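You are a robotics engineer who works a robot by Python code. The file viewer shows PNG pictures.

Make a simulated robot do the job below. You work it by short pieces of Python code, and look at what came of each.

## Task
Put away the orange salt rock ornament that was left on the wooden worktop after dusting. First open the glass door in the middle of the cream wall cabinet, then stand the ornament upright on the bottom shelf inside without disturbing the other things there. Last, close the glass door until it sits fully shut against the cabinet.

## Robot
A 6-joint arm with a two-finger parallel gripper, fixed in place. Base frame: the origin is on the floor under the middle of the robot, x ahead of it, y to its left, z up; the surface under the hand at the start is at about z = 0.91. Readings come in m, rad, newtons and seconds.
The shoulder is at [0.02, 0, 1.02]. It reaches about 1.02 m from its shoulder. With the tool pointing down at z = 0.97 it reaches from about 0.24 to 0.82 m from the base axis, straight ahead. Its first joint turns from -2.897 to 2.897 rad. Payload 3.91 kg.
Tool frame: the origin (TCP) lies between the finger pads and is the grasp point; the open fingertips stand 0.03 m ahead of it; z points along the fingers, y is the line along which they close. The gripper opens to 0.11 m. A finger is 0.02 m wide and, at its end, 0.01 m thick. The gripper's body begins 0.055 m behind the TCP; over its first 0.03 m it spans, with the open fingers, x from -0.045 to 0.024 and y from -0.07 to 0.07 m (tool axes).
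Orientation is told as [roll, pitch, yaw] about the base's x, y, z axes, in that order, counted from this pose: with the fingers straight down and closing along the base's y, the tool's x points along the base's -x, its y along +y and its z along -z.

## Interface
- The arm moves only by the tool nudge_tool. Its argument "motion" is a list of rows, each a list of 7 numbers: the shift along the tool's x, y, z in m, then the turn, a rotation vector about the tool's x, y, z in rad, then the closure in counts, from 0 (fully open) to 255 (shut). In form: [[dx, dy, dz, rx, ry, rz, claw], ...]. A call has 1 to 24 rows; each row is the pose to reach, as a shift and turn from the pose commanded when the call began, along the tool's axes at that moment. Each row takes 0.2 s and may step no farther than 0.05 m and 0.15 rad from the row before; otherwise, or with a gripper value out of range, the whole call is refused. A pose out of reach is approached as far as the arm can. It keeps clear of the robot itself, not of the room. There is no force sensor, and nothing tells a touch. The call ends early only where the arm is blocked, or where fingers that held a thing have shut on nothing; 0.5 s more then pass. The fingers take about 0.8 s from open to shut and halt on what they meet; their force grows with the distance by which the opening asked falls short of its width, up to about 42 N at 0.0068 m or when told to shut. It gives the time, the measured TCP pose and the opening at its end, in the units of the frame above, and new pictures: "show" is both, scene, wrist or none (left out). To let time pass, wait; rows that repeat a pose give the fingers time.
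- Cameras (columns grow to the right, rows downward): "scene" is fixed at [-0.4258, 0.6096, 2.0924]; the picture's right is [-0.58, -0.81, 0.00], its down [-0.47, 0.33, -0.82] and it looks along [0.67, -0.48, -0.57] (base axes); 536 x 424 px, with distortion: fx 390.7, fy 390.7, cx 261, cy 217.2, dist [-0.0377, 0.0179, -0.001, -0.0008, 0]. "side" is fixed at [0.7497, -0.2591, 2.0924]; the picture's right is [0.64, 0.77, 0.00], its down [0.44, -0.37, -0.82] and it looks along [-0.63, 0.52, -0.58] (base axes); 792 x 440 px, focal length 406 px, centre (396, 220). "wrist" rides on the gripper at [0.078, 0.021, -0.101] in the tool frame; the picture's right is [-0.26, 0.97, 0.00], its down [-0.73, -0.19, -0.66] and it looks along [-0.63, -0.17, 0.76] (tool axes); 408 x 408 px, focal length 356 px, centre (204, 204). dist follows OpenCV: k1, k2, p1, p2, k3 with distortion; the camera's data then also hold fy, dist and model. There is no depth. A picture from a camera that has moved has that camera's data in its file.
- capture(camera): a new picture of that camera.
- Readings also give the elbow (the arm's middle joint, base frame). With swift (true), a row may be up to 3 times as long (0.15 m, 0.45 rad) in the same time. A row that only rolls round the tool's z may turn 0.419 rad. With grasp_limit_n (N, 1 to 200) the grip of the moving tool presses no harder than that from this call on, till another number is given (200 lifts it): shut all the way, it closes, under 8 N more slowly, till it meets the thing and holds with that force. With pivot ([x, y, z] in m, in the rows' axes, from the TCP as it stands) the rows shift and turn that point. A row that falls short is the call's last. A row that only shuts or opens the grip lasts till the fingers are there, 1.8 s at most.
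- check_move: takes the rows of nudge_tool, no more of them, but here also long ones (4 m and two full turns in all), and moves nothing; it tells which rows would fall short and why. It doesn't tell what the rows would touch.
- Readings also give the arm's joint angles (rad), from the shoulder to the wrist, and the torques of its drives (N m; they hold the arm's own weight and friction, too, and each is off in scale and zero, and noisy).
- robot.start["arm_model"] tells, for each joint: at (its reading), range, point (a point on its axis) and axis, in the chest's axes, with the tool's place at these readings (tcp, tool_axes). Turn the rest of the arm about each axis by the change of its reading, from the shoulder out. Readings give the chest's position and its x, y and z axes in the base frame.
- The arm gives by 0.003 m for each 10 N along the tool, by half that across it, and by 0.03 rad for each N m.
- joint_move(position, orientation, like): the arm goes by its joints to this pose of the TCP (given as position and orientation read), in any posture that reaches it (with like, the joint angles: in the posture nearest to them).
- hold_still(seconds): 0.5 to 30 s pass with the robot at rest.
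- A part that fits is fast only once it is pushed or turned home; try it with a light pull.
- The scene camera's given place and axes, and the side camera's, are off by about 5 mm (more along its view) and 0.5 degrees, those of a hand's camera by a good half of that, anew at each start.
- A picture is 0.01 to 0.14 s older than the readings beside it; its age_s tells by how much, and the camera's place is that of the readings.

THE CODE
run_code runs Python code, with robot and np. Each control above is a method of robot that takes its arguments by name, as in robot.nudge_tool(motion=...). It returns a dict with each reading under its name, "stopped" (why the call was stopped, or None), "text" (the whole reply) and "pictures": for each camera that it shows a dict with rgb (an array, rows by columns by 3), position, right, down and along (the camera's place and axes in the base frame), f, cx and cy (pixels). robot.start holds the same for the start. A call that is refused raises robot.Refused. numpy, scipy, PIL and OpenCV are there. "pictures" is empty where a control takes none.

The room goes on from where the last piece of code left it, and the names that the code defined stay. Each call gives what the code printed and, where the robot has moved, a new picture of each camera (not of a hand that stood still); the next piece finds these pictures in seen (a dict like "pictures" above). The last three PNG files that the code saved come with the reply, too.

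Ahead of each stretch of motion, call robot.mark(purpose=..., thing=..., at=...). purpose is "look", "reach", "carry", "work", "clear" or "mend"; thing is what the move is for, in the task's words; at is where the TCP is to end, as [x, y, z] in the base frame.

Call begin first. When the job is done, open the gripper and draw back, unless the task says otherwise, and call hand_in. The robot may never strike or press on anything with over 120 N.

Request:
begin()

```text
The code runs in /workdir/runs/start0.
t: 0.0
position: [0.3279, 0.0032, 1.2774]
orientation: [-0.001, -0.002, 0.0]
finger_gap: 0.1099
joint angles: [-0.01, -0.147, 0.0, 1.517, 0.0, 1.77, 0.012]
joint torques: [-0.47, -3.66, -0.55, -9.9, -0.02, 0.06, 0.0]
elbow: [-0.0728, -0.0007, 1.432]
chest position: [-0.0006, 0.001, 1.0205]
chest axes: [[1.0, 0.0, 0.0], [0.0, 1.0, 0.0], [0.0, 0.0, 1.0]]
at 0 s; pictures: scene, wrist, side
```

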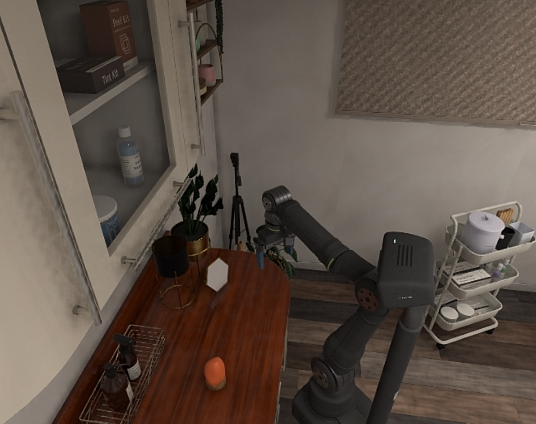

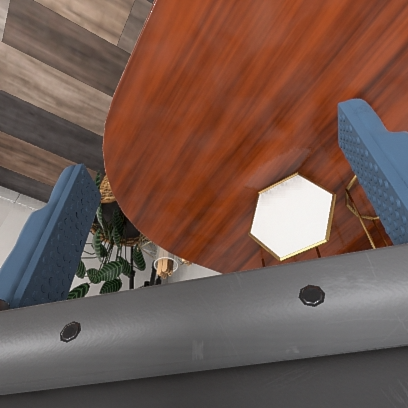

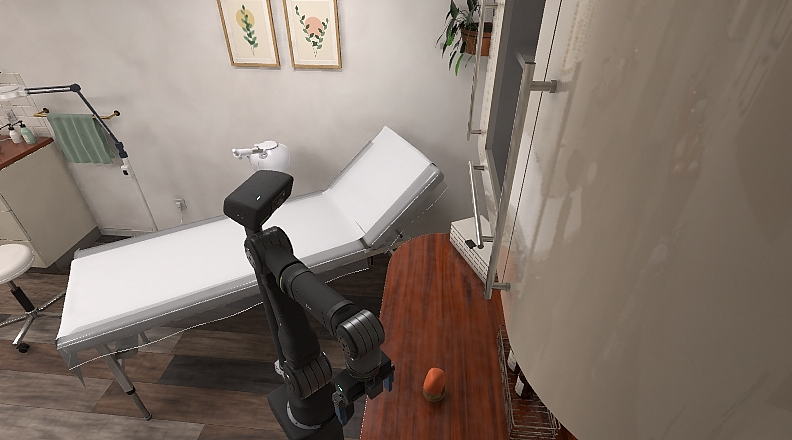

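```python
import pprint
from PIL import Image
s=robot.start
print(s.keys())
pprint.pprint(s['arm_model'])
print(s['text'])
for k,p in s['pictures'].items():
    print(k,{a:b for a,b in p.items() if a!='rgb'})
    im=Image.fromarray(p['rgb']); im.resize((im.width*2,im.height*2),Image.LANCZOS).save(k+'0.png')
```

```text
dict_keys(['stopped', 'text', 't', 'position', 'orientation', 'finger_gap', 'joint angles', 'joint torques', 'elbow', 'chest position', 'chest axes', 'pictures', 'arm_model'])
{'at': [-0.01117, -0.14661, 0.0, 1.51739, -0.00017, 1.76959, 0.01169],
 'axis': [[0.0, 0.0, -1.0],
          [-0.0111, 0.9999, 0.0],
          [0.0, 0.0, 0.0],
          [-0.0111, 0.9999, 0.0],
          [0.98, 0.0109, 0.1986],
          [-0.0111, 0.9999, -0.0002],
          [0.0011, -0.0002, -1.0]],
 'point': [[0.02, 0.0, -0.17],
           [0.02, 0.0, 0.0],
           [0.0016, -0.0002, 0.1246],
           [-0.071, -0.001, 0.4111],
           [0.0604, 0.0005, 0.4071],
           [0.327, 0.0034, 0.4612],
           [0.3271, 0.0034, 0.3912]],
 'range': [[-2.86234, 2.86234],
           [-1.46608, 2.05949],
           [0.0, 0.0],
           [0.03491, 2.6529],
           [-2.86234, 2.86234],
           [-2.00713, 2.00713],
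           [-3.00197, 3.00197]],
 'slides': [False, False, False, False, False, False, False],
 'tcp': [0.3272, 0.0034, 0.2562],
 'tool_axes': [[-1.0, 0.0005, -0.0011],
               [0.0005, 1.0, -0.0002],
               [0.0011, -0.0002, -1.0]]}
t: 0.0
position: [0.3279, 0.0032, 1.2774]
orientation: [-0.001, -0.002, 0.0]
finger_gap: 0.1099
joint angles: [-0.01, -0.147, 0.0, 1.517, 0.0, 1.77, 0.012]
joint torques: [-0.47, -3.66, -0.55, -9.9, -0.02, 0.06, 0.0]
elbow: [-0.0728, -0.0007, 1.432]
chest position: [-0.0006, 0.001, 1.0205]
chest axes: [[1.0, 0.0, 0.0], [0.0, 1.0, 0.0], [0.0, 0.0, 1.0]]
scene {'position': array([-0.4258,  0.6096,  2.0924]), 'right': array([-0.5827, -0.8127,  0.    ]), 'down': array([-0.4656,  0.3339, -0.8196]), 'along': array([ 0.666 , -0.4776, -0.573 ]), 'f': 390.7, 'cx': 261.0, 'cy': 217.2, 'fy': 390.7, 'dist': array([-0.0377,  0.0179, -0.001 , -0.0008,  0.    ]), 'model': 'radial', 'age_s': 0.056}
wrist {'position': array([0.2504, 0.0236, 1.3769]), 'right': array([2.584e-01, 9.661e-01, 4.000e-04]), 'down': array([ 0.7281, -0.195 ,  0.6572]), 'along': array([ 0.6349, -0.1695, -0.7538]), 'f': 355.9, 'cx': 204.0, 'cy': 204.0, 'age_s': 0.054}
side {'position': array([ 0.7497, -0.2591,  2.0924]), 'right': array([0.6401, 0.7683, 0.    ]), 'down': array([ 0.4446, -0.3704, -0.8156]), 'along': array([-0.6266,  0.5221, -0.5786]), 'f': 405.8, 'cx': 396.0, 'cy': 220.0, 'age_s': 0.05}
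at 0 s; pictures: scene0.png, wrist0.png, side0.png
```

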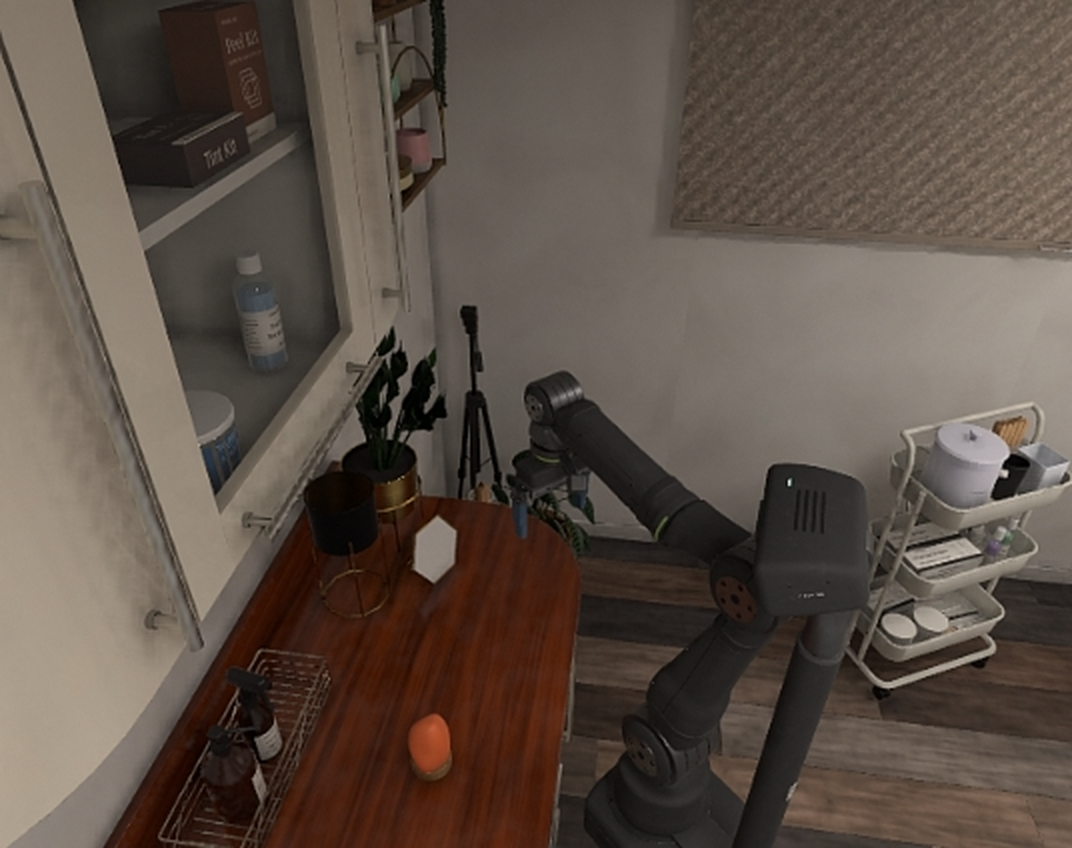

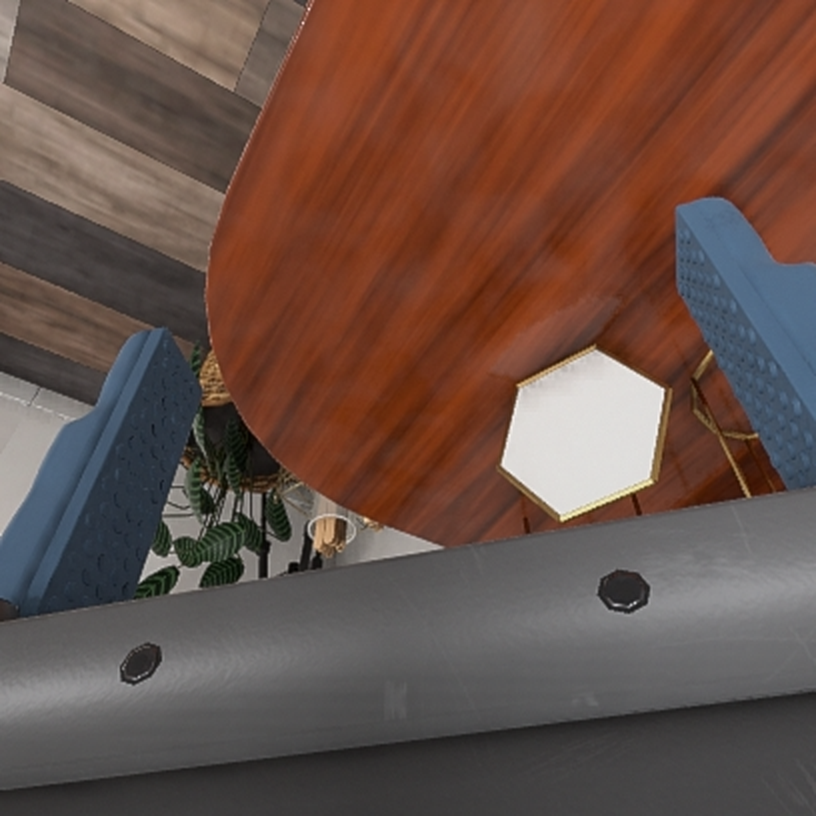

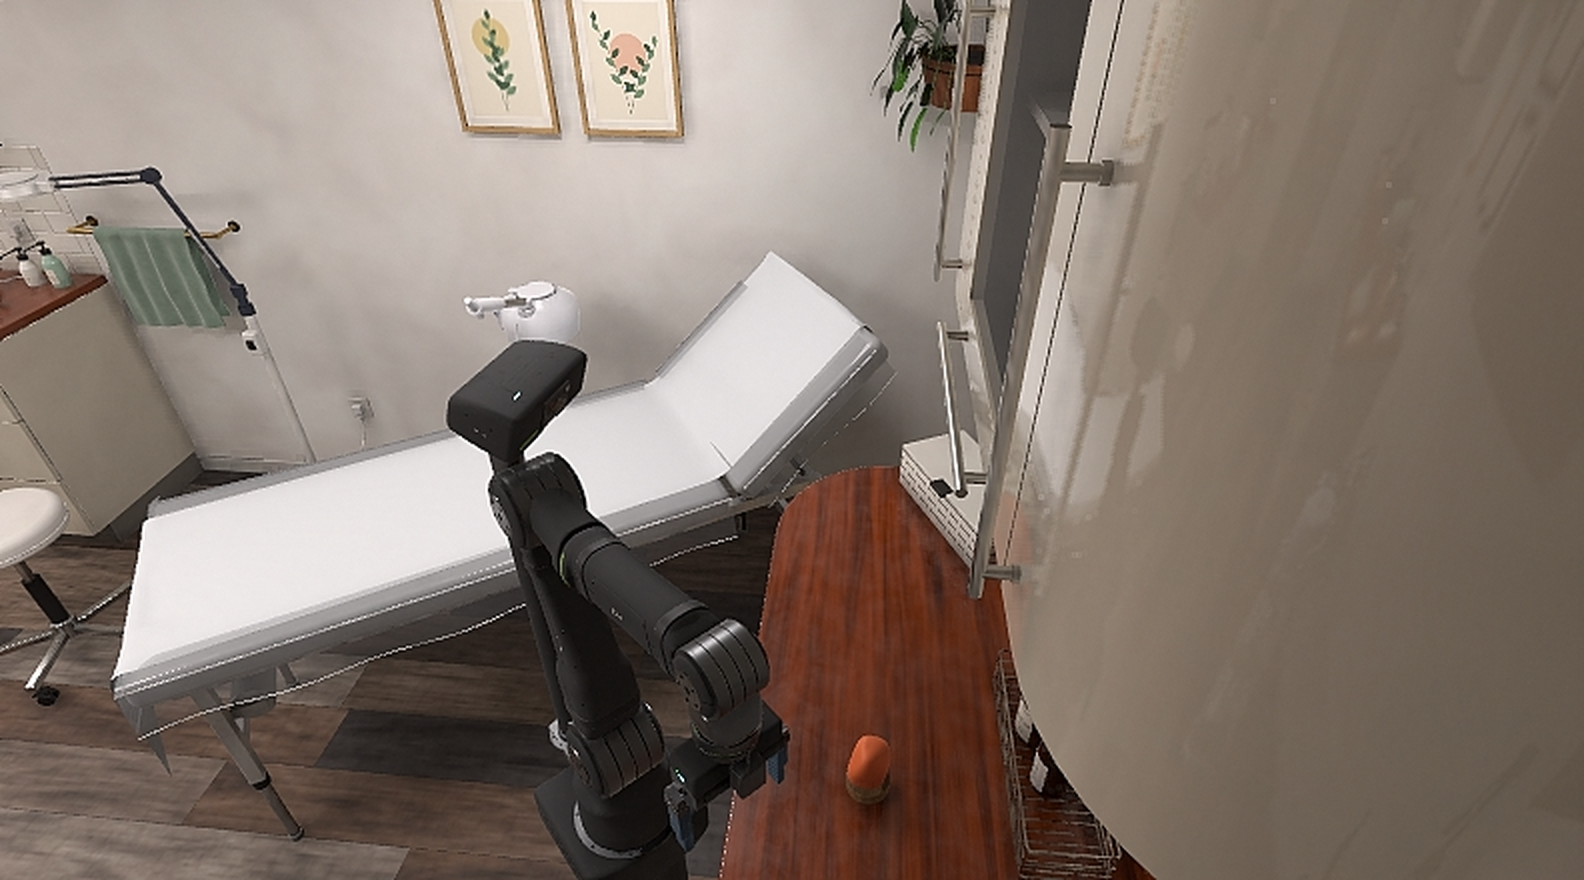

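```python
import cv2
from PIL import ImageDraw
from scipy.spatial.transform import Rotation as Rot
np.set_printoptions(precision=4,suppress=True,linewidth=160)
def ray(p,u,v):
    if 'dist' in p and p.get('dist') is not None:
        K=np.array([[p['f'],0,p['cx']],[0,p.get('fy',p['f']),p['cy']],[0,0,1]])
        x,y=cv2.undistortPoints(np.array([[[u,v]]],float),K,np.array(p['dist'],float))[0,0]
    else:
        x,y=(u-p['cx'])/p['f'],(v-p['cy'])/p['f']
    d=np.array(p['right'])*x+np.array(p['down'])*y+np.array(p['along'])
    return np.array(p['position']),d/np.linalg.norm(d)
def proj(p,X):
    X=np.atleast_2d(X)-p['position']
    x=X@p['right'];y=X@p['down'];z=X@p['along']
    x=x/z;y=y/z
    if 'dist' in p and p.get('dist') is not None:
        k1,k2,p1,p2,k3=p['dist'];r2=x*x+y*y
        c=1+k1*r2+k2*r2*r2+k3*r2**3
        x,y=x*c+2*p1*x*y+p2*(r2+2*x*x),y*c+p1*(r2+2*y*y)+2*p2*x*y
    return np.stack([x*p['f']+p['cx'],y*p.get('fy',p['f'])+p['cy']],-1)
def tri(*obs):
    A=np.zeros((3,3));b=np.zeros(3);rs=[]
    for p,u,v in obs:
        o,d=ray(p,u,v);M=np.eye(3)-np.outer(d,d);A+=M;b+=M@o;rs.append((o,M))
    X=np.linalg.solve(A,b)
    return X,[float(np.linalg.norm(M@(X-o))) for o,M in rs]
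def onplane(p,u,v,n,c):
    o,d=ray(p,u,v);n=np.array(n,float);return o+d*(c-o@n)/(d@n)
def crop(p,x0,y0,x1,y1,sc,name,grid=10,pts=None,gain=1.0):
    a=np.clip(p['rgb'].astype(float)*gain,0,255).astype(np.uint8)
    im=Image.fromarray(a).crop((x0,y0,x1,y1)).resize(((x1-x0)*sc,(y1-y0)*sc),Image.BICUBIC)
    d=ImageDraw.Draw(im)
    if grid:
        for x in range((x0//grid+1)*grid,x1,grid):
            X=(x-x0+.5)*sc; d.line([(X,0),(X,8)],fill=(255,255,0)); d.text((X+2,8),str(x),fill=(255,255,0))
            for y in range((y0//grid+1)*grid,y1,grid):
                Y=(y-y0+.5)*sc; d.ellipse([X-1,Y-1,X+1,Y+1],fill=(0,255,255))
        for y in range((y0//grid+1)*grid,y1,grid):
            Y=(y-y0+.5)*sc; d.line([(0,Y),(8,Y)],fill=(255,255,0)); d.text((10,Y-4),str(y),fill=(255,255,0))
    if pts is not None:
        for u,v in pts:
            X=(u-x0+.5)*sc;Y=(v-y0+.5)*sc; d.ellipse([X-2,Y-2,X+2,Y+2],fill=(255,0,255))
    im.save(name)
S0=s['pictures']['scene'];D0=s['pictures']['side'];W0=s['pictures']['wrist']
crop(S0,70,130,220,340,6,'a.png',gain=1.4)
crop(D0,450,110,540,310,6,'b.png',gain=1.1)
crop(S0,0,0,230,280,4,'c.png',grid=20,gain=1.7)
```

```text
at 0 s; pictures: a.png, b.png, c.png
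```

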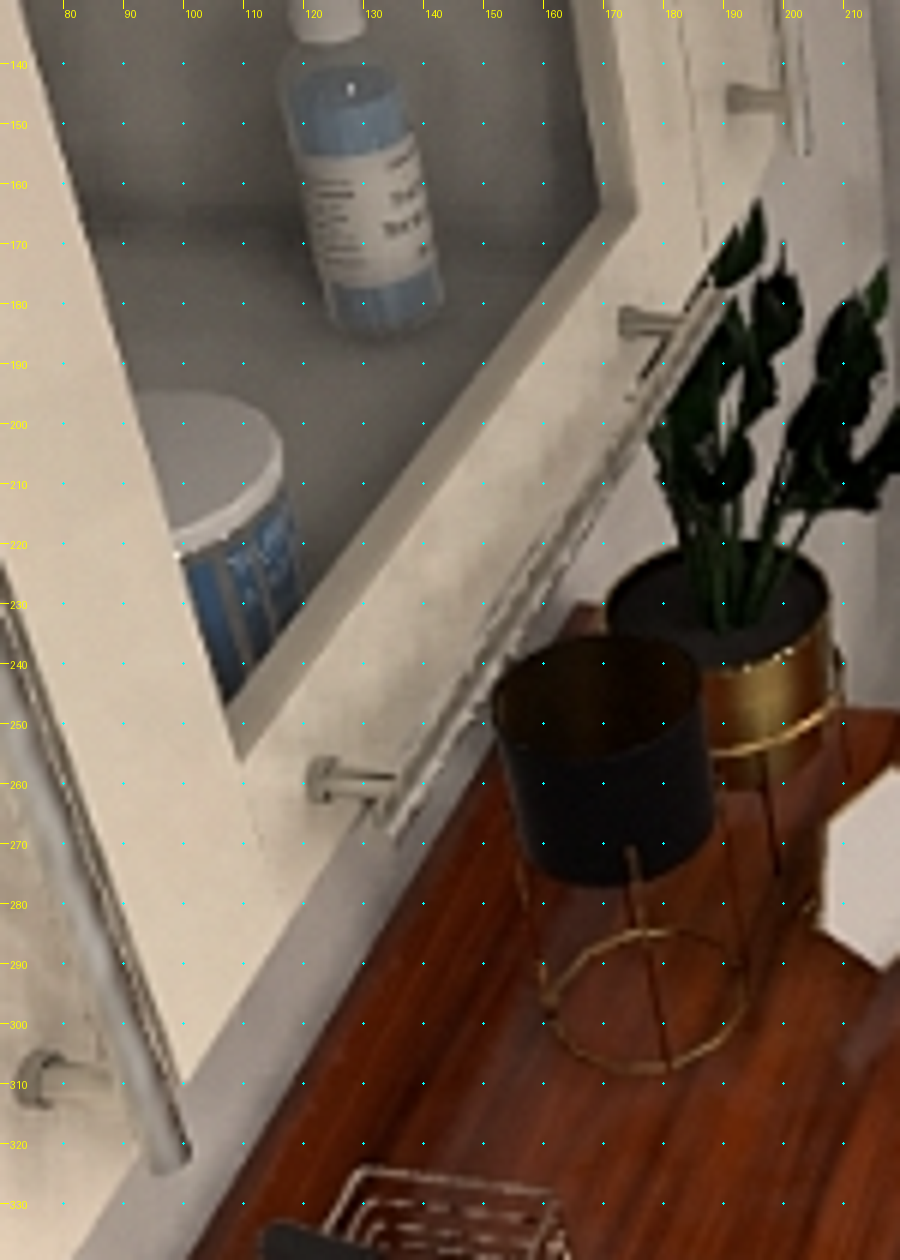

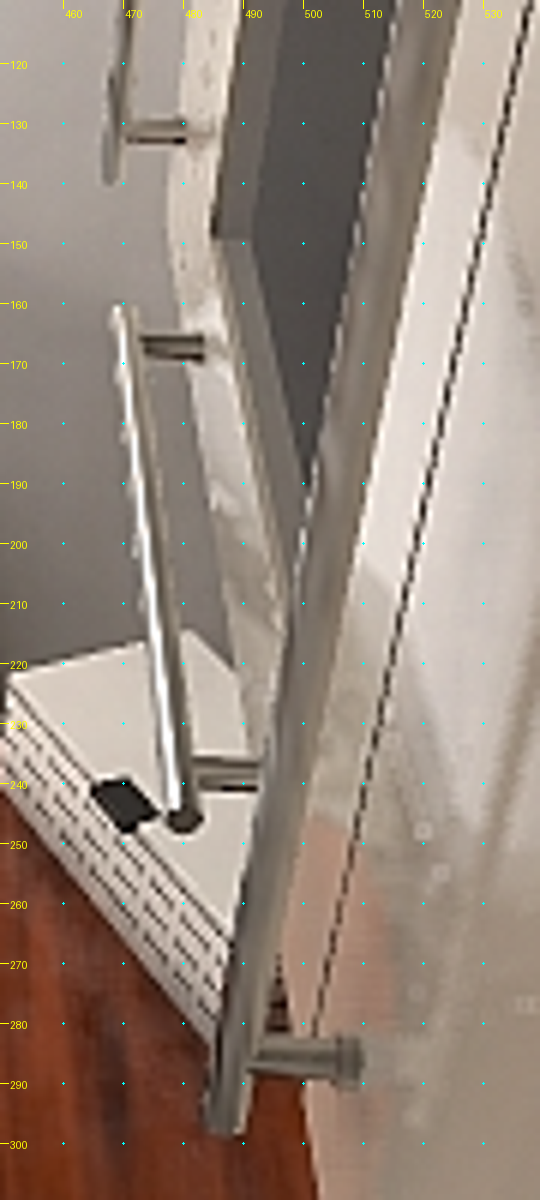

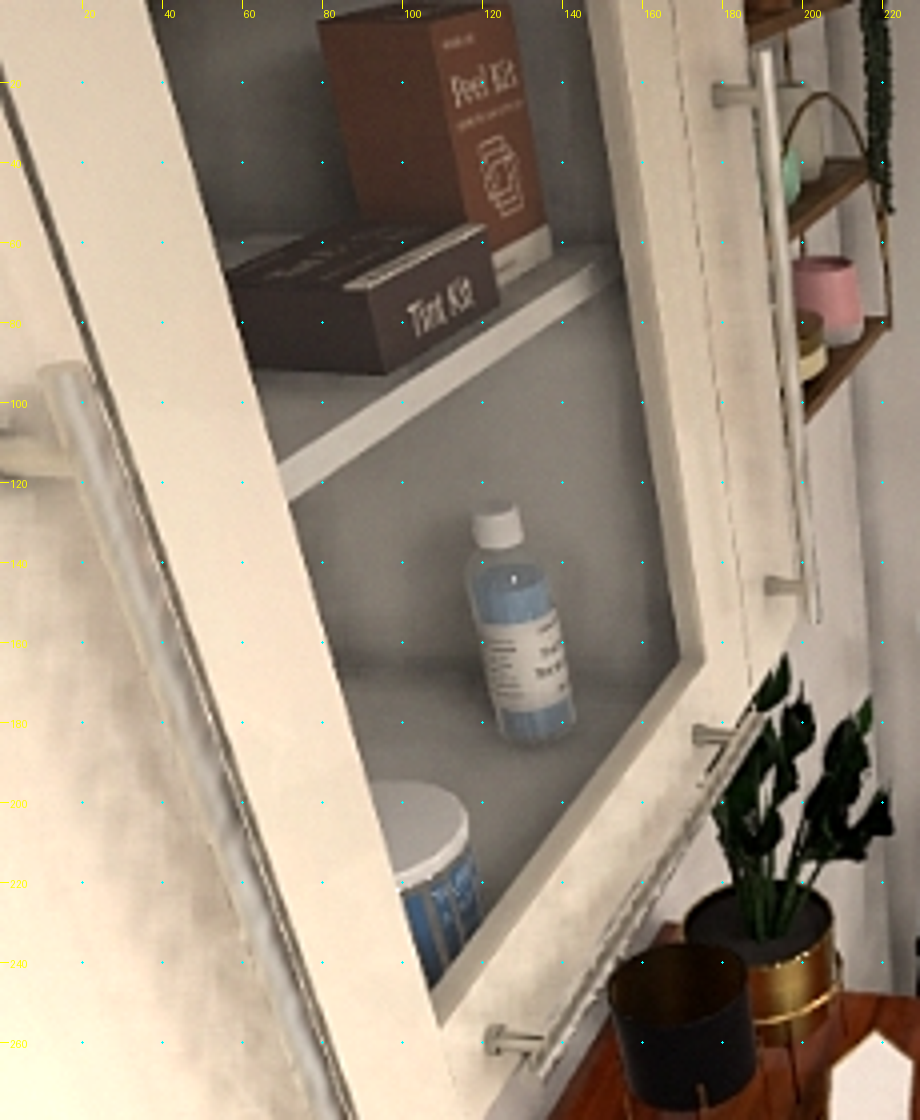

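```python
pairs={'hL':((134,267),(469.5,161)),'hR':((190,178.5),(480,246)),'pL':((122,259.5),(485,167)),
'RvT':((191,13),(529,63)),'RvB':((203,155),(486.5,298)),'LvB':((97.5,323),(468,139)),'winBL':((109.5,256.5),(485,149)),
'RpB':((191,146),(509,286)),'RpT':((178,23.5),(556,86)),'LpB':((74,309),(484,131))}
P={}
for k,(a,b) in pairs.items():
    X,e=tri((S0,*a),(D0,*b));P[k]=X;print(k,X,np.round(e,4))
crop(S0,190,345,245,400,14,'a.png',grid=5,gain=1.6)
crop(D0,407,358,462,413,14,'b.png',grid=5,gain=1.4)
```

```text
hL [0.1448 0.4899 1.6086] [0.0022 0.0022]
hR [0.3886 0.2493 1.6035] [0.0009 0.0009]
pL [0.1863 0.5005 1.6036] [0.0038 0.0038]
RvT [0.4785 0.1605 1.9693] [0.0029 0.0029]
RvB [0.4856 0.156  1.6038] [0.0016 0.0016]
LvB [0.0522 0.5854 1.6101] [0.0032 0.0032]
winBL [0.1628 0.5232 1.6384] [0.0027 0.0027]
RpB [0.5059 0.1809 1.6306] [0.0011 0.0011]
RpT [0.5051 0.183  1.9457] [0.0024 0.0024]
LpB [0.0812 0.6108 1.6345] [0.0071 0.0071]
at 0 s; pictures: a.png, b.png
```

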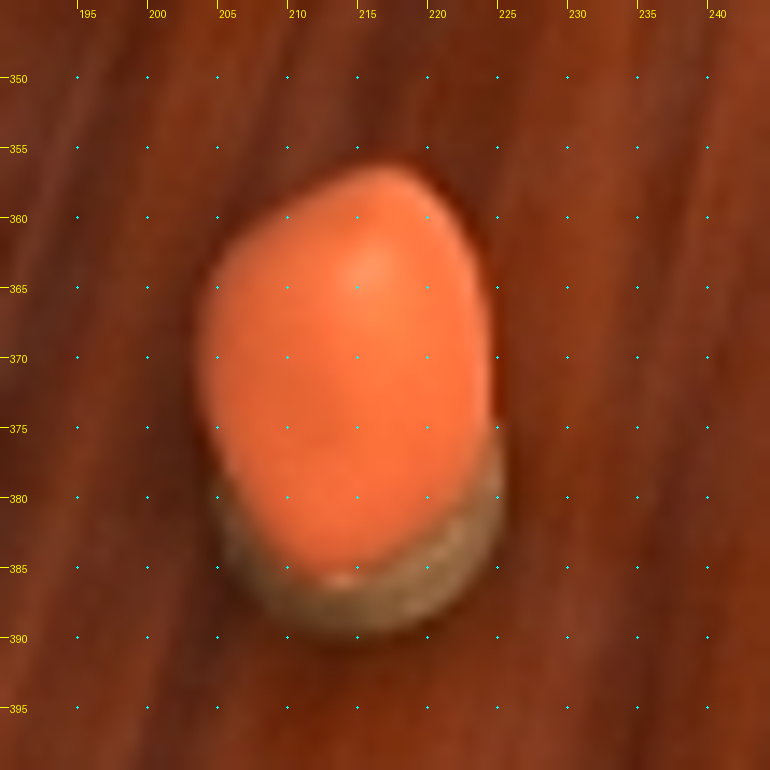

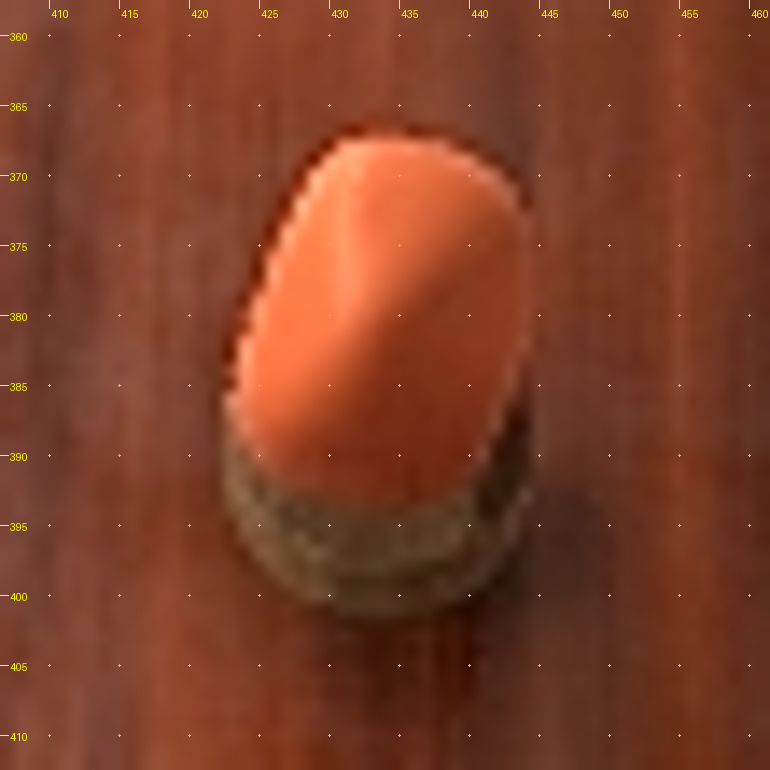

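```python
U=P['RvB']-P['LvB'];U[2]=0;U/=np.linalg.norm(U);N=np.array([-U[1],U[0],0]);Z=np.array([0,0,1.])
C=np.stack([U,N,Z])  # base->cab
print(U,N,np.degrees(np.arctan2(N[1],N[0])))
for k in P: print(k,C@P[k])
nd=0.486
for k,uv in {'winBL':(109.5,256.5),'winBR':(175.5,165),'winTL':(36,0),'winTR':(154,0),'doorBL':(100,311),'doorBR':(187.5,174),'doorL':(0,21),'doorR':(167.5,0)}.items():
    print(k,C@onplane(S0,*uv,N,nd))
for k,uv in {'gapR1':(502,282),'gapR2':(537,112),'gapR3':(560.5,0),'winL':(505,0)}.items():
    print(k,C@onplane(D0,*uv,N,nd))
X,e=tri((S0,215,380.5),(D0,433.3,391.5));print('orn base',X,C@X,e)
X,e=tri((S0,214,370.5),(D0,433.7,380));print('orn mid',X,C@X,e)
X,e=tri((S0,216,359),(D0,432,370));print('orn top',X,C@X,e)
for z in (0.91,):
    print(C@onplane(S0,215,390,Z,z),C@onplane(D0,433.3,401.5,Z,z),C@onplane(S0,204.5,380,Z,z+.015),C@onplane(S0,225.5,380,Z,z+.015),C@onplane(D0,422.3,391,Z,z+.015),C@onplane(D0,444.5,391,Z,z+.015))
crop(S0,240,170,460,424,4,'a.png',grid=20,gain=2.2)
crop(D0,200,150,420,440,4,'b.png',grid=20,gain=1.8)
```

```text
[ 0.7103 -0.7039  0.    ] [0.7039 0.7103 0.    ] 45.262142943704966
hL [-0.242   0.4499  1.6086]
hR [0.1006 0.4506 1.6035]
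pL [-0.2199  0.4866  1.6036]
RvT [0.227  0.4508 1.9693]
RvB [0.2351 0.4526 1.6038]
LvB [-0.375   0.4526  1.6101]
winBL [-0.2526  0.4863  1.6384]
RpB [0.232  0.4846 1.6306]
RpT [0.23   0.4855 1.9457]
LpB [-0.3722  0.491   1.6345]
winBL [-0.2495  0.486   1.6344]
winBR [0.106 0.486 1.636]
winTL [-0.2492  0.486   2.0407]
winTR [0.1112 0.486  2.0046]
doorBL [-0.318   0.486   1.5665]
doorBR [0.1809 0.486  1.5698]
doorL [-0.3183  0.486   2.0275]
doorR [0.1853 0.486  1.9972]
gapR1 [0.177 0.486 1.586]
gapR2 [0.1753 0.486  1.8965]
gapR3 [0.1764 0.486  2.0291]
winL [-0.2443  0.486   1.9784]
orn base [0.2653 0.2993 0.9131] [-0.0222  0.3994  0.9131] [0.0015057760219791057, 0.001505776021979188]
orn mid [0.2631 0.2992 0.9722] [-0.0238  0.3977  0.9722] [0.0018146848505874004, 0.0018146848505874436]
orn top [0.2603 0.2897 1.0289] [-0.019   0.389   1.0289] [0.001163938831802836, 0.0011639388318028807]
[-0.0536  0.393   0.91  ] [0.0097 0.3984 0.91  ] [-0.0332  0.4327  0.925 ] [-0.0221  0.3646  0.925 ] [-0.0132  0.3631  0.925 ] [-0.0191  0.4321  0.925 ]
at 0 s; pictures: a.png, b.png
```

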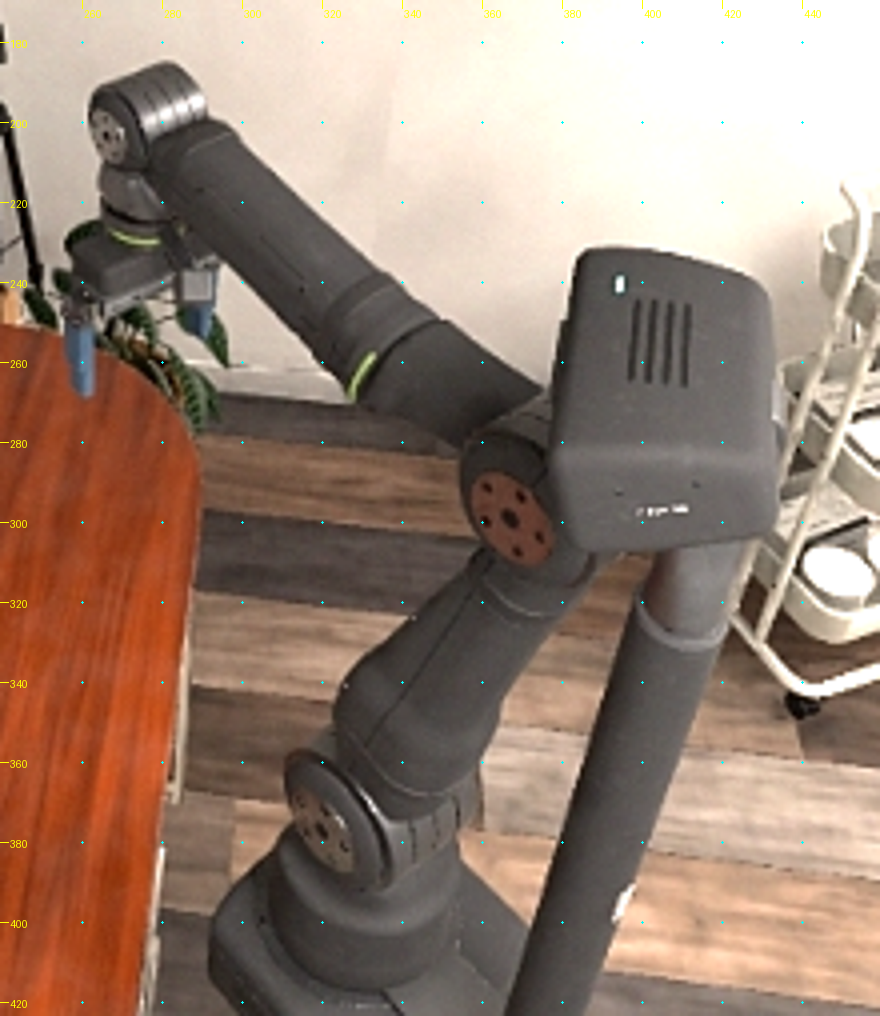

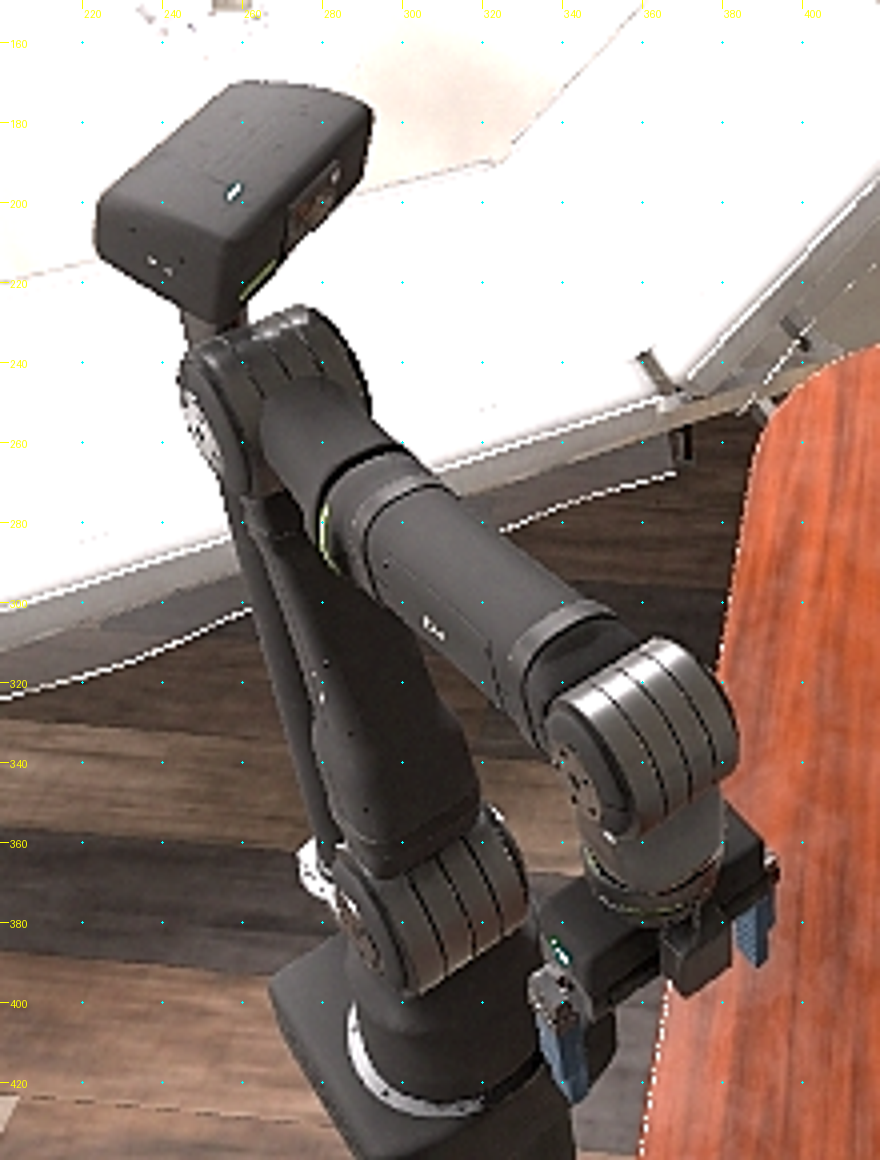

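```python
X,e=tri((S0,394.3,241),(D0,257.7,197));print('head led',X,C@X,e)
for k,uv in {'floor/wall1':(90,165),'floor/wall2':(160,171),'shelf top/wall':(150,60.5),'shelf top/wall2':(60,58)}.items():
    print(k,C@onplane(S0,*uv,U,0.162))
for k,uv in {'shelf edge1':(69,115),'shelf edge2':(150,63)}.items():
    print(k,C@onplane(S0,*uv,Z,1.86))
print('bottle base',C@onplane(S0,133.5,180,Z,1.587))
print('bottle top',[C@onplane(S0,123.5,127,Z,z) for z in (1.70,1.72,1.74)])
print('tub lid',[ (C@onplane(S0,99,208,Z,z)) for z in (1.66,1.68,1.70,1.72)])
am=s['arm_model'];AT=np.array(am['at']);AX=np.array(am['axis']);PT=np.array(am['point']);RG=np.array(am['range'])
CH=np.array(s['chest position']);TA=np.array(am['tool_axes']).T;TC=np.array(am['tcp'])
idx=[0,1,3,4,5,6]
def rotm(a,t):
    a=a/np.linalg.norm(a);K=np.array([[0,-a[2],a[1]],[a[2],0,-a[0]],[-a[1],a[0],0]]);return np.eye(3)+np.sin(t)*K+(1-np.cos(t))*K@K
def fk(q,full=False):
    R=np.eye(3);t=np.zeros(3);pts=[];axs=[]
    for i in idx:
        pts.append(R@PT[i]+t+CH);axs.append(R@AX[i])
        Ri=rotm(AX[i],q[i]-AT[i]);t=t+R@(PT[i]-Ri@PT[i]);R=R@Ri
    p=R@TC+t+CH;Rt=R@TA
    return (p,Rt,np.array(pts),np.array(axs)) if full else (p,Rt)
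def ik(p,R,q0,it=60):
    q=np.array(q0,float)
    for _ in range(it):
        pp,RR,pts,axs=fk(q,True)
        e=np.r_[p-pp,0.3*Rot.from_matrix(R@RR.T).as_rotvec()]
        if np.linalg.norm(e)<1e-5:break
        J=np.vstack([np.cross(axs,pp-pts).T,0.3*axs.T])
        dq=J.T@np.linalg.solve(J@J.T+1e-5*np.eye(6),e)
        dq*=min(1,0.3/np.abs(dq).max())
        q[idx]+=dq;q=np.clip(q,RG[:,0],RG[:,1])
    return q,np.linalg.norm(e)
R0=np.diag([-1.,1,-1])
def o2R(o): return Rot.from_euler('xyz',o).as_matrix()@R0
def R2o(R): return Rot.from_matrix(R@R0.T).as_euler('xyz')
q0=np.array(s['joint angles']);print(fk(q0,True))
```

```text
head led [-0.0717  0.0092  1.5872] [-0.0574 -0.0439  1.5872] [0.00312866293431913, 0.003128662934319148]
floor/wall1 [0.162  0.7648 1.5852]
floor/wall2 [0.162  0.557  1.5833]
shelf top/wall [0.162  0.537  1.8743]
shelf top/wall2 [0.162  0.7666 1.8732]
shelf edge1 [-0.1586  0.5517  1.86  ]
shelf edge2 [0.1968 0.5537 1.86  ]
bottle base [0.0973 0.6046 1.587 ]
bottle top [array([0.1748, 0.6453, 1.7   ]), array([0.1286, 0.6192, 1.72  ]), array([0.0824, 0.5931, 1.74  ])]
tub lid [array([-0.1407,  0.5574,  1.66  ]), array([-0.168 ,  0.5378,  1.68  ]), array([-0.1953,  0.5182,  1.7   ]), array([-0.2227,  0.4986,  1.72  ])]
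(array([0.3265, 0.0041, 1.277 ]), array([[-1.    ,  0.0019,  0.0015],
       [ 0.0019,  1.    , -0.    ],
       [-0.0015, -0.    , -1.    ]]), array([[ 0.0194,  0.001 ,  0.8505],
       [ 0.0194,  0.001 ,  1.0205],
       [-0.0718,  0.0001,  1.4316],
       [ 0.0596,  0.0015,  1.4277],
       [ 0.3262,  0.004 ,  1.482 ],
       [ 0.3263,  0.0041,  1.412 ]]), array([[ 0.    ,  0.    , -1.    ],
       [-0.0099,  0.9999,  0.    ],
       [-0.0099,  0.9999, -0.    ],
       [ 0.9799,  0.0098,  0.1994],
       [-0.01  ,  0.9999, -0.    ],
       [ 0.0015, -0.    , -1.    ]]))
at 0 s; pictures: none, as the robot has not moved
```

```python
for a,b in [((385,233),(256,209)),((431,241),(225,200)),((378,283),(291,177)),((431,284),(259,171))]:
    X,e=tri((S0,*a),(D0,*b));print(X,C@X,np.round(e,3))
print('mast',C@onplane(S0,410,325,Z,1.45),onplane(S0,410,325,Z,1.45))
def avg(cam,n=6):
    ps=[robot.capture(camera=cam)['pictures'][cam] for _ in range(n)]
    p=dict(ps[-1]);p['rgb']=np.mean([q['rgb'].astype(float) for q in ps],0).round().astype(np.uint8);return p
SA=avg('scene');DA=avg('side')
def enh(p,lo,hi):
    q=dict(p);q['rgb']=np.clip((p['rgb'].astype(float)-lo)/(hi-lo)*255,0,255).astype(np.uint8);return q
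crop(enh(SA,20,150),100,0,220,200,6,'a.png',grid=20)
crop(enh(DA,30,230),460,0,600,200,6,'b.png',grid=20)
for uv in [(291,300),(286,360),(277,420)]: print('edge',C@onplane(S0,*uv,Z,.91))
for uv in [(163,345),(140,420),(217,292),(177,296)]: print('things',C@onplane(S0,*uv,Z,.91))
```

```text
[-0.0362 -0.0099  1.579 ] [-0.0188 -0.0325  1.579 ] [0.006 0.006]
[-0.115  -0.0544  1.5846] [-0.0434 -0.1195  1.5846] [0.001 0.001]
[-0.1279  0.123   1.5756] [-0.1774 -0.0027  1.5756] [0.003 0.003]
[-0.1929  0.0632  1.5884] [-0.1815 -0.0909  1.5884] [0.001 0.001]
mast [-0.1603 -0.0878  1.45  ] [-0.1757  0.0505  1.45  ]
edge [0.3781 0.1875 0.91  ]
edge [0.0952 0.1773 0.91  ]
edge [-0.1197  0.1816  0.91  ]
things [0.0863 0.6226 0.91  ]
things [-0.1872  0.594   0.91  ]
things [0.3741 0.4952 0.91  ]
things [0.3256 0.6519 0.91  ]
at 0 s; pictures: a.png, b.png
```

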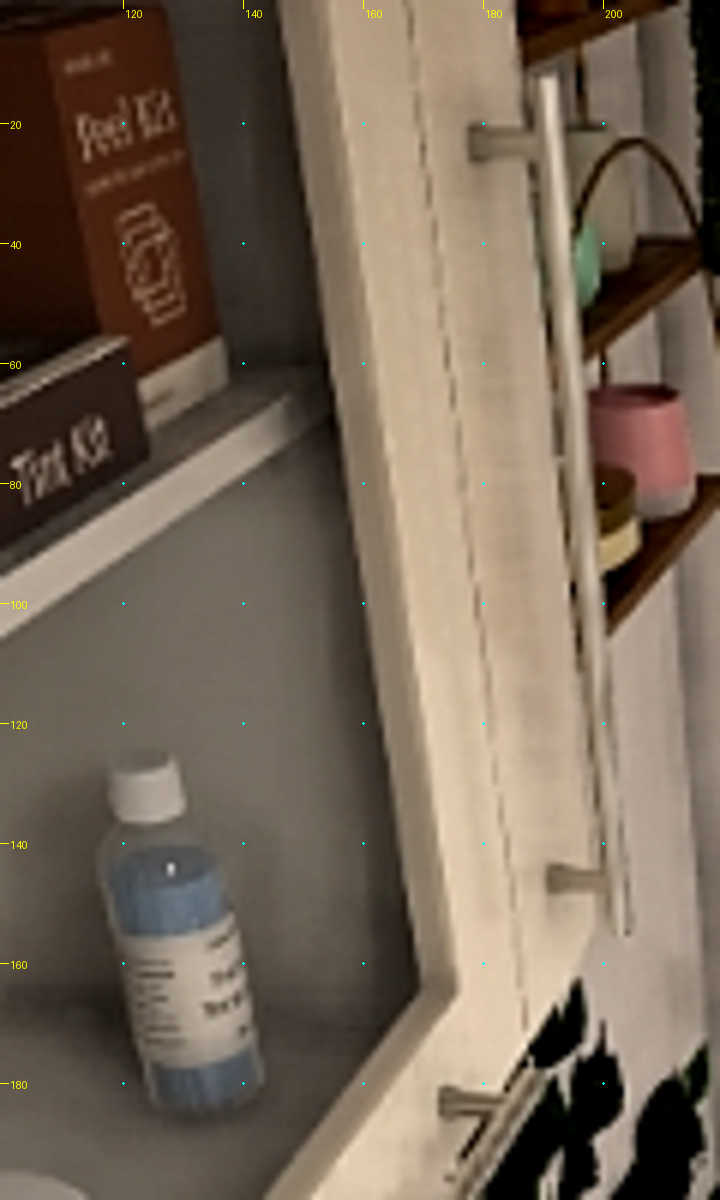

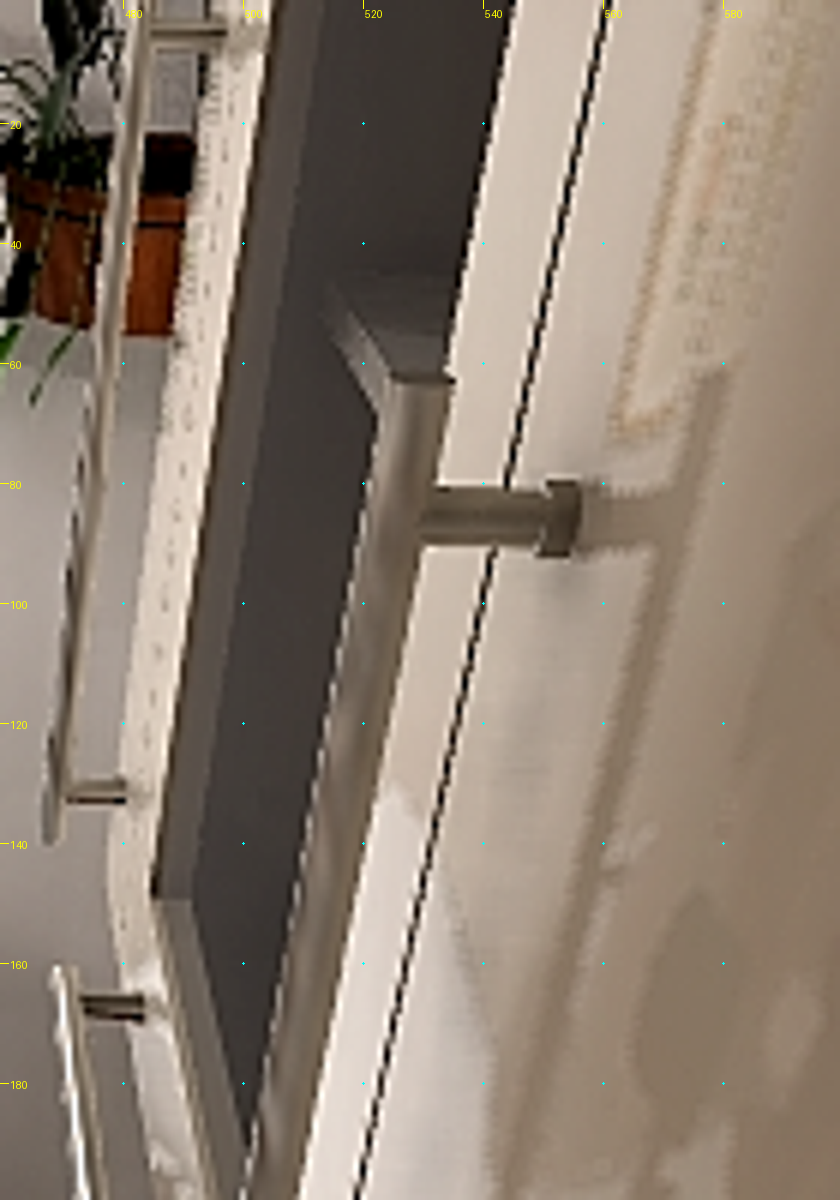

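```python
p0=np.array(s['position']);Rs=o2R(s['orientation'])
def toolcam(p,pos,R):
    q=dict(p)
    q['position']=R.T@(p['position']-pos)
    for k in('right','down','along'):q[k]=R.T@p[k]
    return q
WT=toolcam(W0,p0,Rs);print({k:WT[k] for k in('position','right','down','along')})
for uv in [(338,103),(346,100),(361,98.5),(367,102),(388,131),(407,132),(83,164),(70,165),(55,183),(47,205),(32,213),(10,258),(0,275),(16,303)]:
    print(uv,onplane(WT,*uv,[1,0,0],0.01))
def Rtool(yaw,pitch,roll):
    # yaw: ccw from N, pitch: up, roll 0 = camera below ; degrees
    y,p=np.radians([yaw,pitch]);h=N*np.cos(y)-U*np.sin(y)
    z=h*np.cos(p)+Z*np.sin(p);x=h*np.sin(p)-Z*np.cos(p)
    R=np.stack([x,np.cross(z,x),z],1)
    return R@rotm(np.array([0,0,1.]),np.radians(roll))
def B(u,n,z):return C.T@np.array([u,n,z])
print(C@Rtool(0,80,90))
for pitch in (30,45,60,75,90):
  for ug in (-0.15,-0.07,0.02):
    out=[]
    for hinge,sg in (((-0.318,0.486),-1),((0.18,0.486),1)):
        R=Rtool(0,pitch,90);pg=B(ug,0.45,1.605)-0.012*R[:,2];h=B(*hinge,0)
        q,e=ik(pg,R,[-0.9,0.1,0,1.4,0,-np.radians(pitch-15),1.5]);last=None
        for ph in range(0,101,5):
            M=rotm(Z,sg*np.radians(ph));q,e=ik(h+M@(pg-h),M@R,q)
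            if e>1e-3:break
            last=(ph,np.round(q[idx],2))
        out.append(last)
    print(pitch,ug,out)
```

```text
{'position': array([ 0.0773,  0.0203, -0.0997]), 'right': array([-0.2584,  0.9661, -0.0008]), 'down': array([-0.7294, -0.1957, -0.6555]), 'along': array([-0.6334, -0.1687,  0.7552])}
(338, 103) [0.01   0.0525 0.0213]
(346, 100) [0.01   0.0555 0.022 ]
(361, 98.5) [0.01   0.0603 0.0206]
(367, 102) [0.01   0.0612 0.0172]
(388, 131) [ 0.01    0.0607 -0.0027]
(407, 132) [ 0.01    0.0651 -0.0054]
(83, 164) [ 0.01   -0.0487  0.0207]
(70, 165) [ 0.01   -0.0551  0.0224]
(55, 183) [ 0.01   -0.0581  0.0112]
(47, 205) [ 0.01   -0.0566 -0.0024]
(32, 213) [ 0.01   -0.0615 -0.0053]
(10, 258) [ 0.01   -0.0606 -0.0265]
(0, 275) [ 0.01  -0.061 -0.033]
(16, 303) [ 0.01   -0.0502 -0.0445]
[[-1.     -0.      0.    ]
 [ 0.     -0.9848  0.1736]
 [-0.      0.1736  0.9848]]
30 -0.15 [(65, array([-1.91,  0.36,  0.95,  0.82, -1.98, -0.61])), (25, array([-1.07, -0.55,  1.71, -0.86, -0.18,  2.5 ]))]
30 -0.07 [(55, array([-2.  ,  0.07,  1.29,  0.88, -1.95, -0.52])), (20, array([-0.74, -0.45,  1.67, -1.05, -0.4 ,  2.8 ]))]
30 0.02 [(50, array([-2.12, -0.17,  1.5 ,  0.85, -1.96, -0.57])), (15, array([-0.47, -0.33,  1.61, -1.06, -0.57,  2.87]))]
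45 -0.15 [(80, array([-1.85,  0.46,  0.93,  0.51, -2.  , -0.82])), (40, array([-0.49, -0.62,  1.85, -0.84, -0.93,  2.99]))]
45 -0.07 [(65, array([-1.96,  0.14,  1.32,  0.61, -1.98, -0.64])), (35, array([-0.4 , -0.45,  1.78, -0.78, -1.  ,  2.9 ]))]
45 0.02 [(60, array([-2.11, -0.08,  1.54,  0.58, -2.01, -0.7 ])), (35, array([-0.22, -0.25,  1.67, -0.78, -1.19,  2.97]))]
60 -0.15 [(100, array([-1.78,  0.57,  0.86,  0.21, -1.91, -1.14])), (45, array([-0.53, -0.58,  1.92, -0.5 , -1.11,  2.79]))]
60 -0.07 [(100, array([-1.91,  0.5 ,  0.97,  0.15, -1.97, -1.27])), (45, array([-0.34, -0.39,  1.84, -0.51, -1.3 ,  2.91]))]
60 0.02 [(75, array([-2.09,  0.07,  1.49,  0.28, -2.  , -0.97])), (45, array([-0.24, -0.17,  1.7 , -0.51, -1.41,  2.96]))]
75 -0.15 [(100, array([-1.74,  0.44,  1.09,  0.11, -1.77, -1.12])), (55, array([-0.45, -0.54,  1.96, -0.26, -1.36,  2.92]))]
75 -0.07 [(100, array([-1.88,  0.37,  1.19,  0.08, -1.81, -1.25])), (55, array([-0.36, -0.33,  1.86, -0.26, -1.48,  2.98]))]
75 0.02 [(100, array([-2.05,  0.32,  1.25,  0.04, -1.84, -1.43])), (50, array([-0.36, -0.12,  1.71, -0.25, -1.52,  2.88]))]
90 -0.15 [(100, array([-1.69,  0.32,  1.27,  0.  , -1.6 , -1.08])), (60, array([-0.6 , -0.51,  1.97,  0.  , -1.46,  2.81]))]
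90 -0.07 [(100, array([-1.84,  0.25,  1.37,  0.  , -1.61, -1.23])), (60, array([-0.49, -0.3 ,  1.86,  0.  , -1.56,  2.92]))]
90 0.02 [(100, array([-2.03,  0.19,  1.43,  0.  , -1.62, -1.42])), (60, array([-0.43, -0.08,  1.69,  0.  , -1.62,  2.98]))]
at 0 s; pictures: none, as the robot has not moved
```

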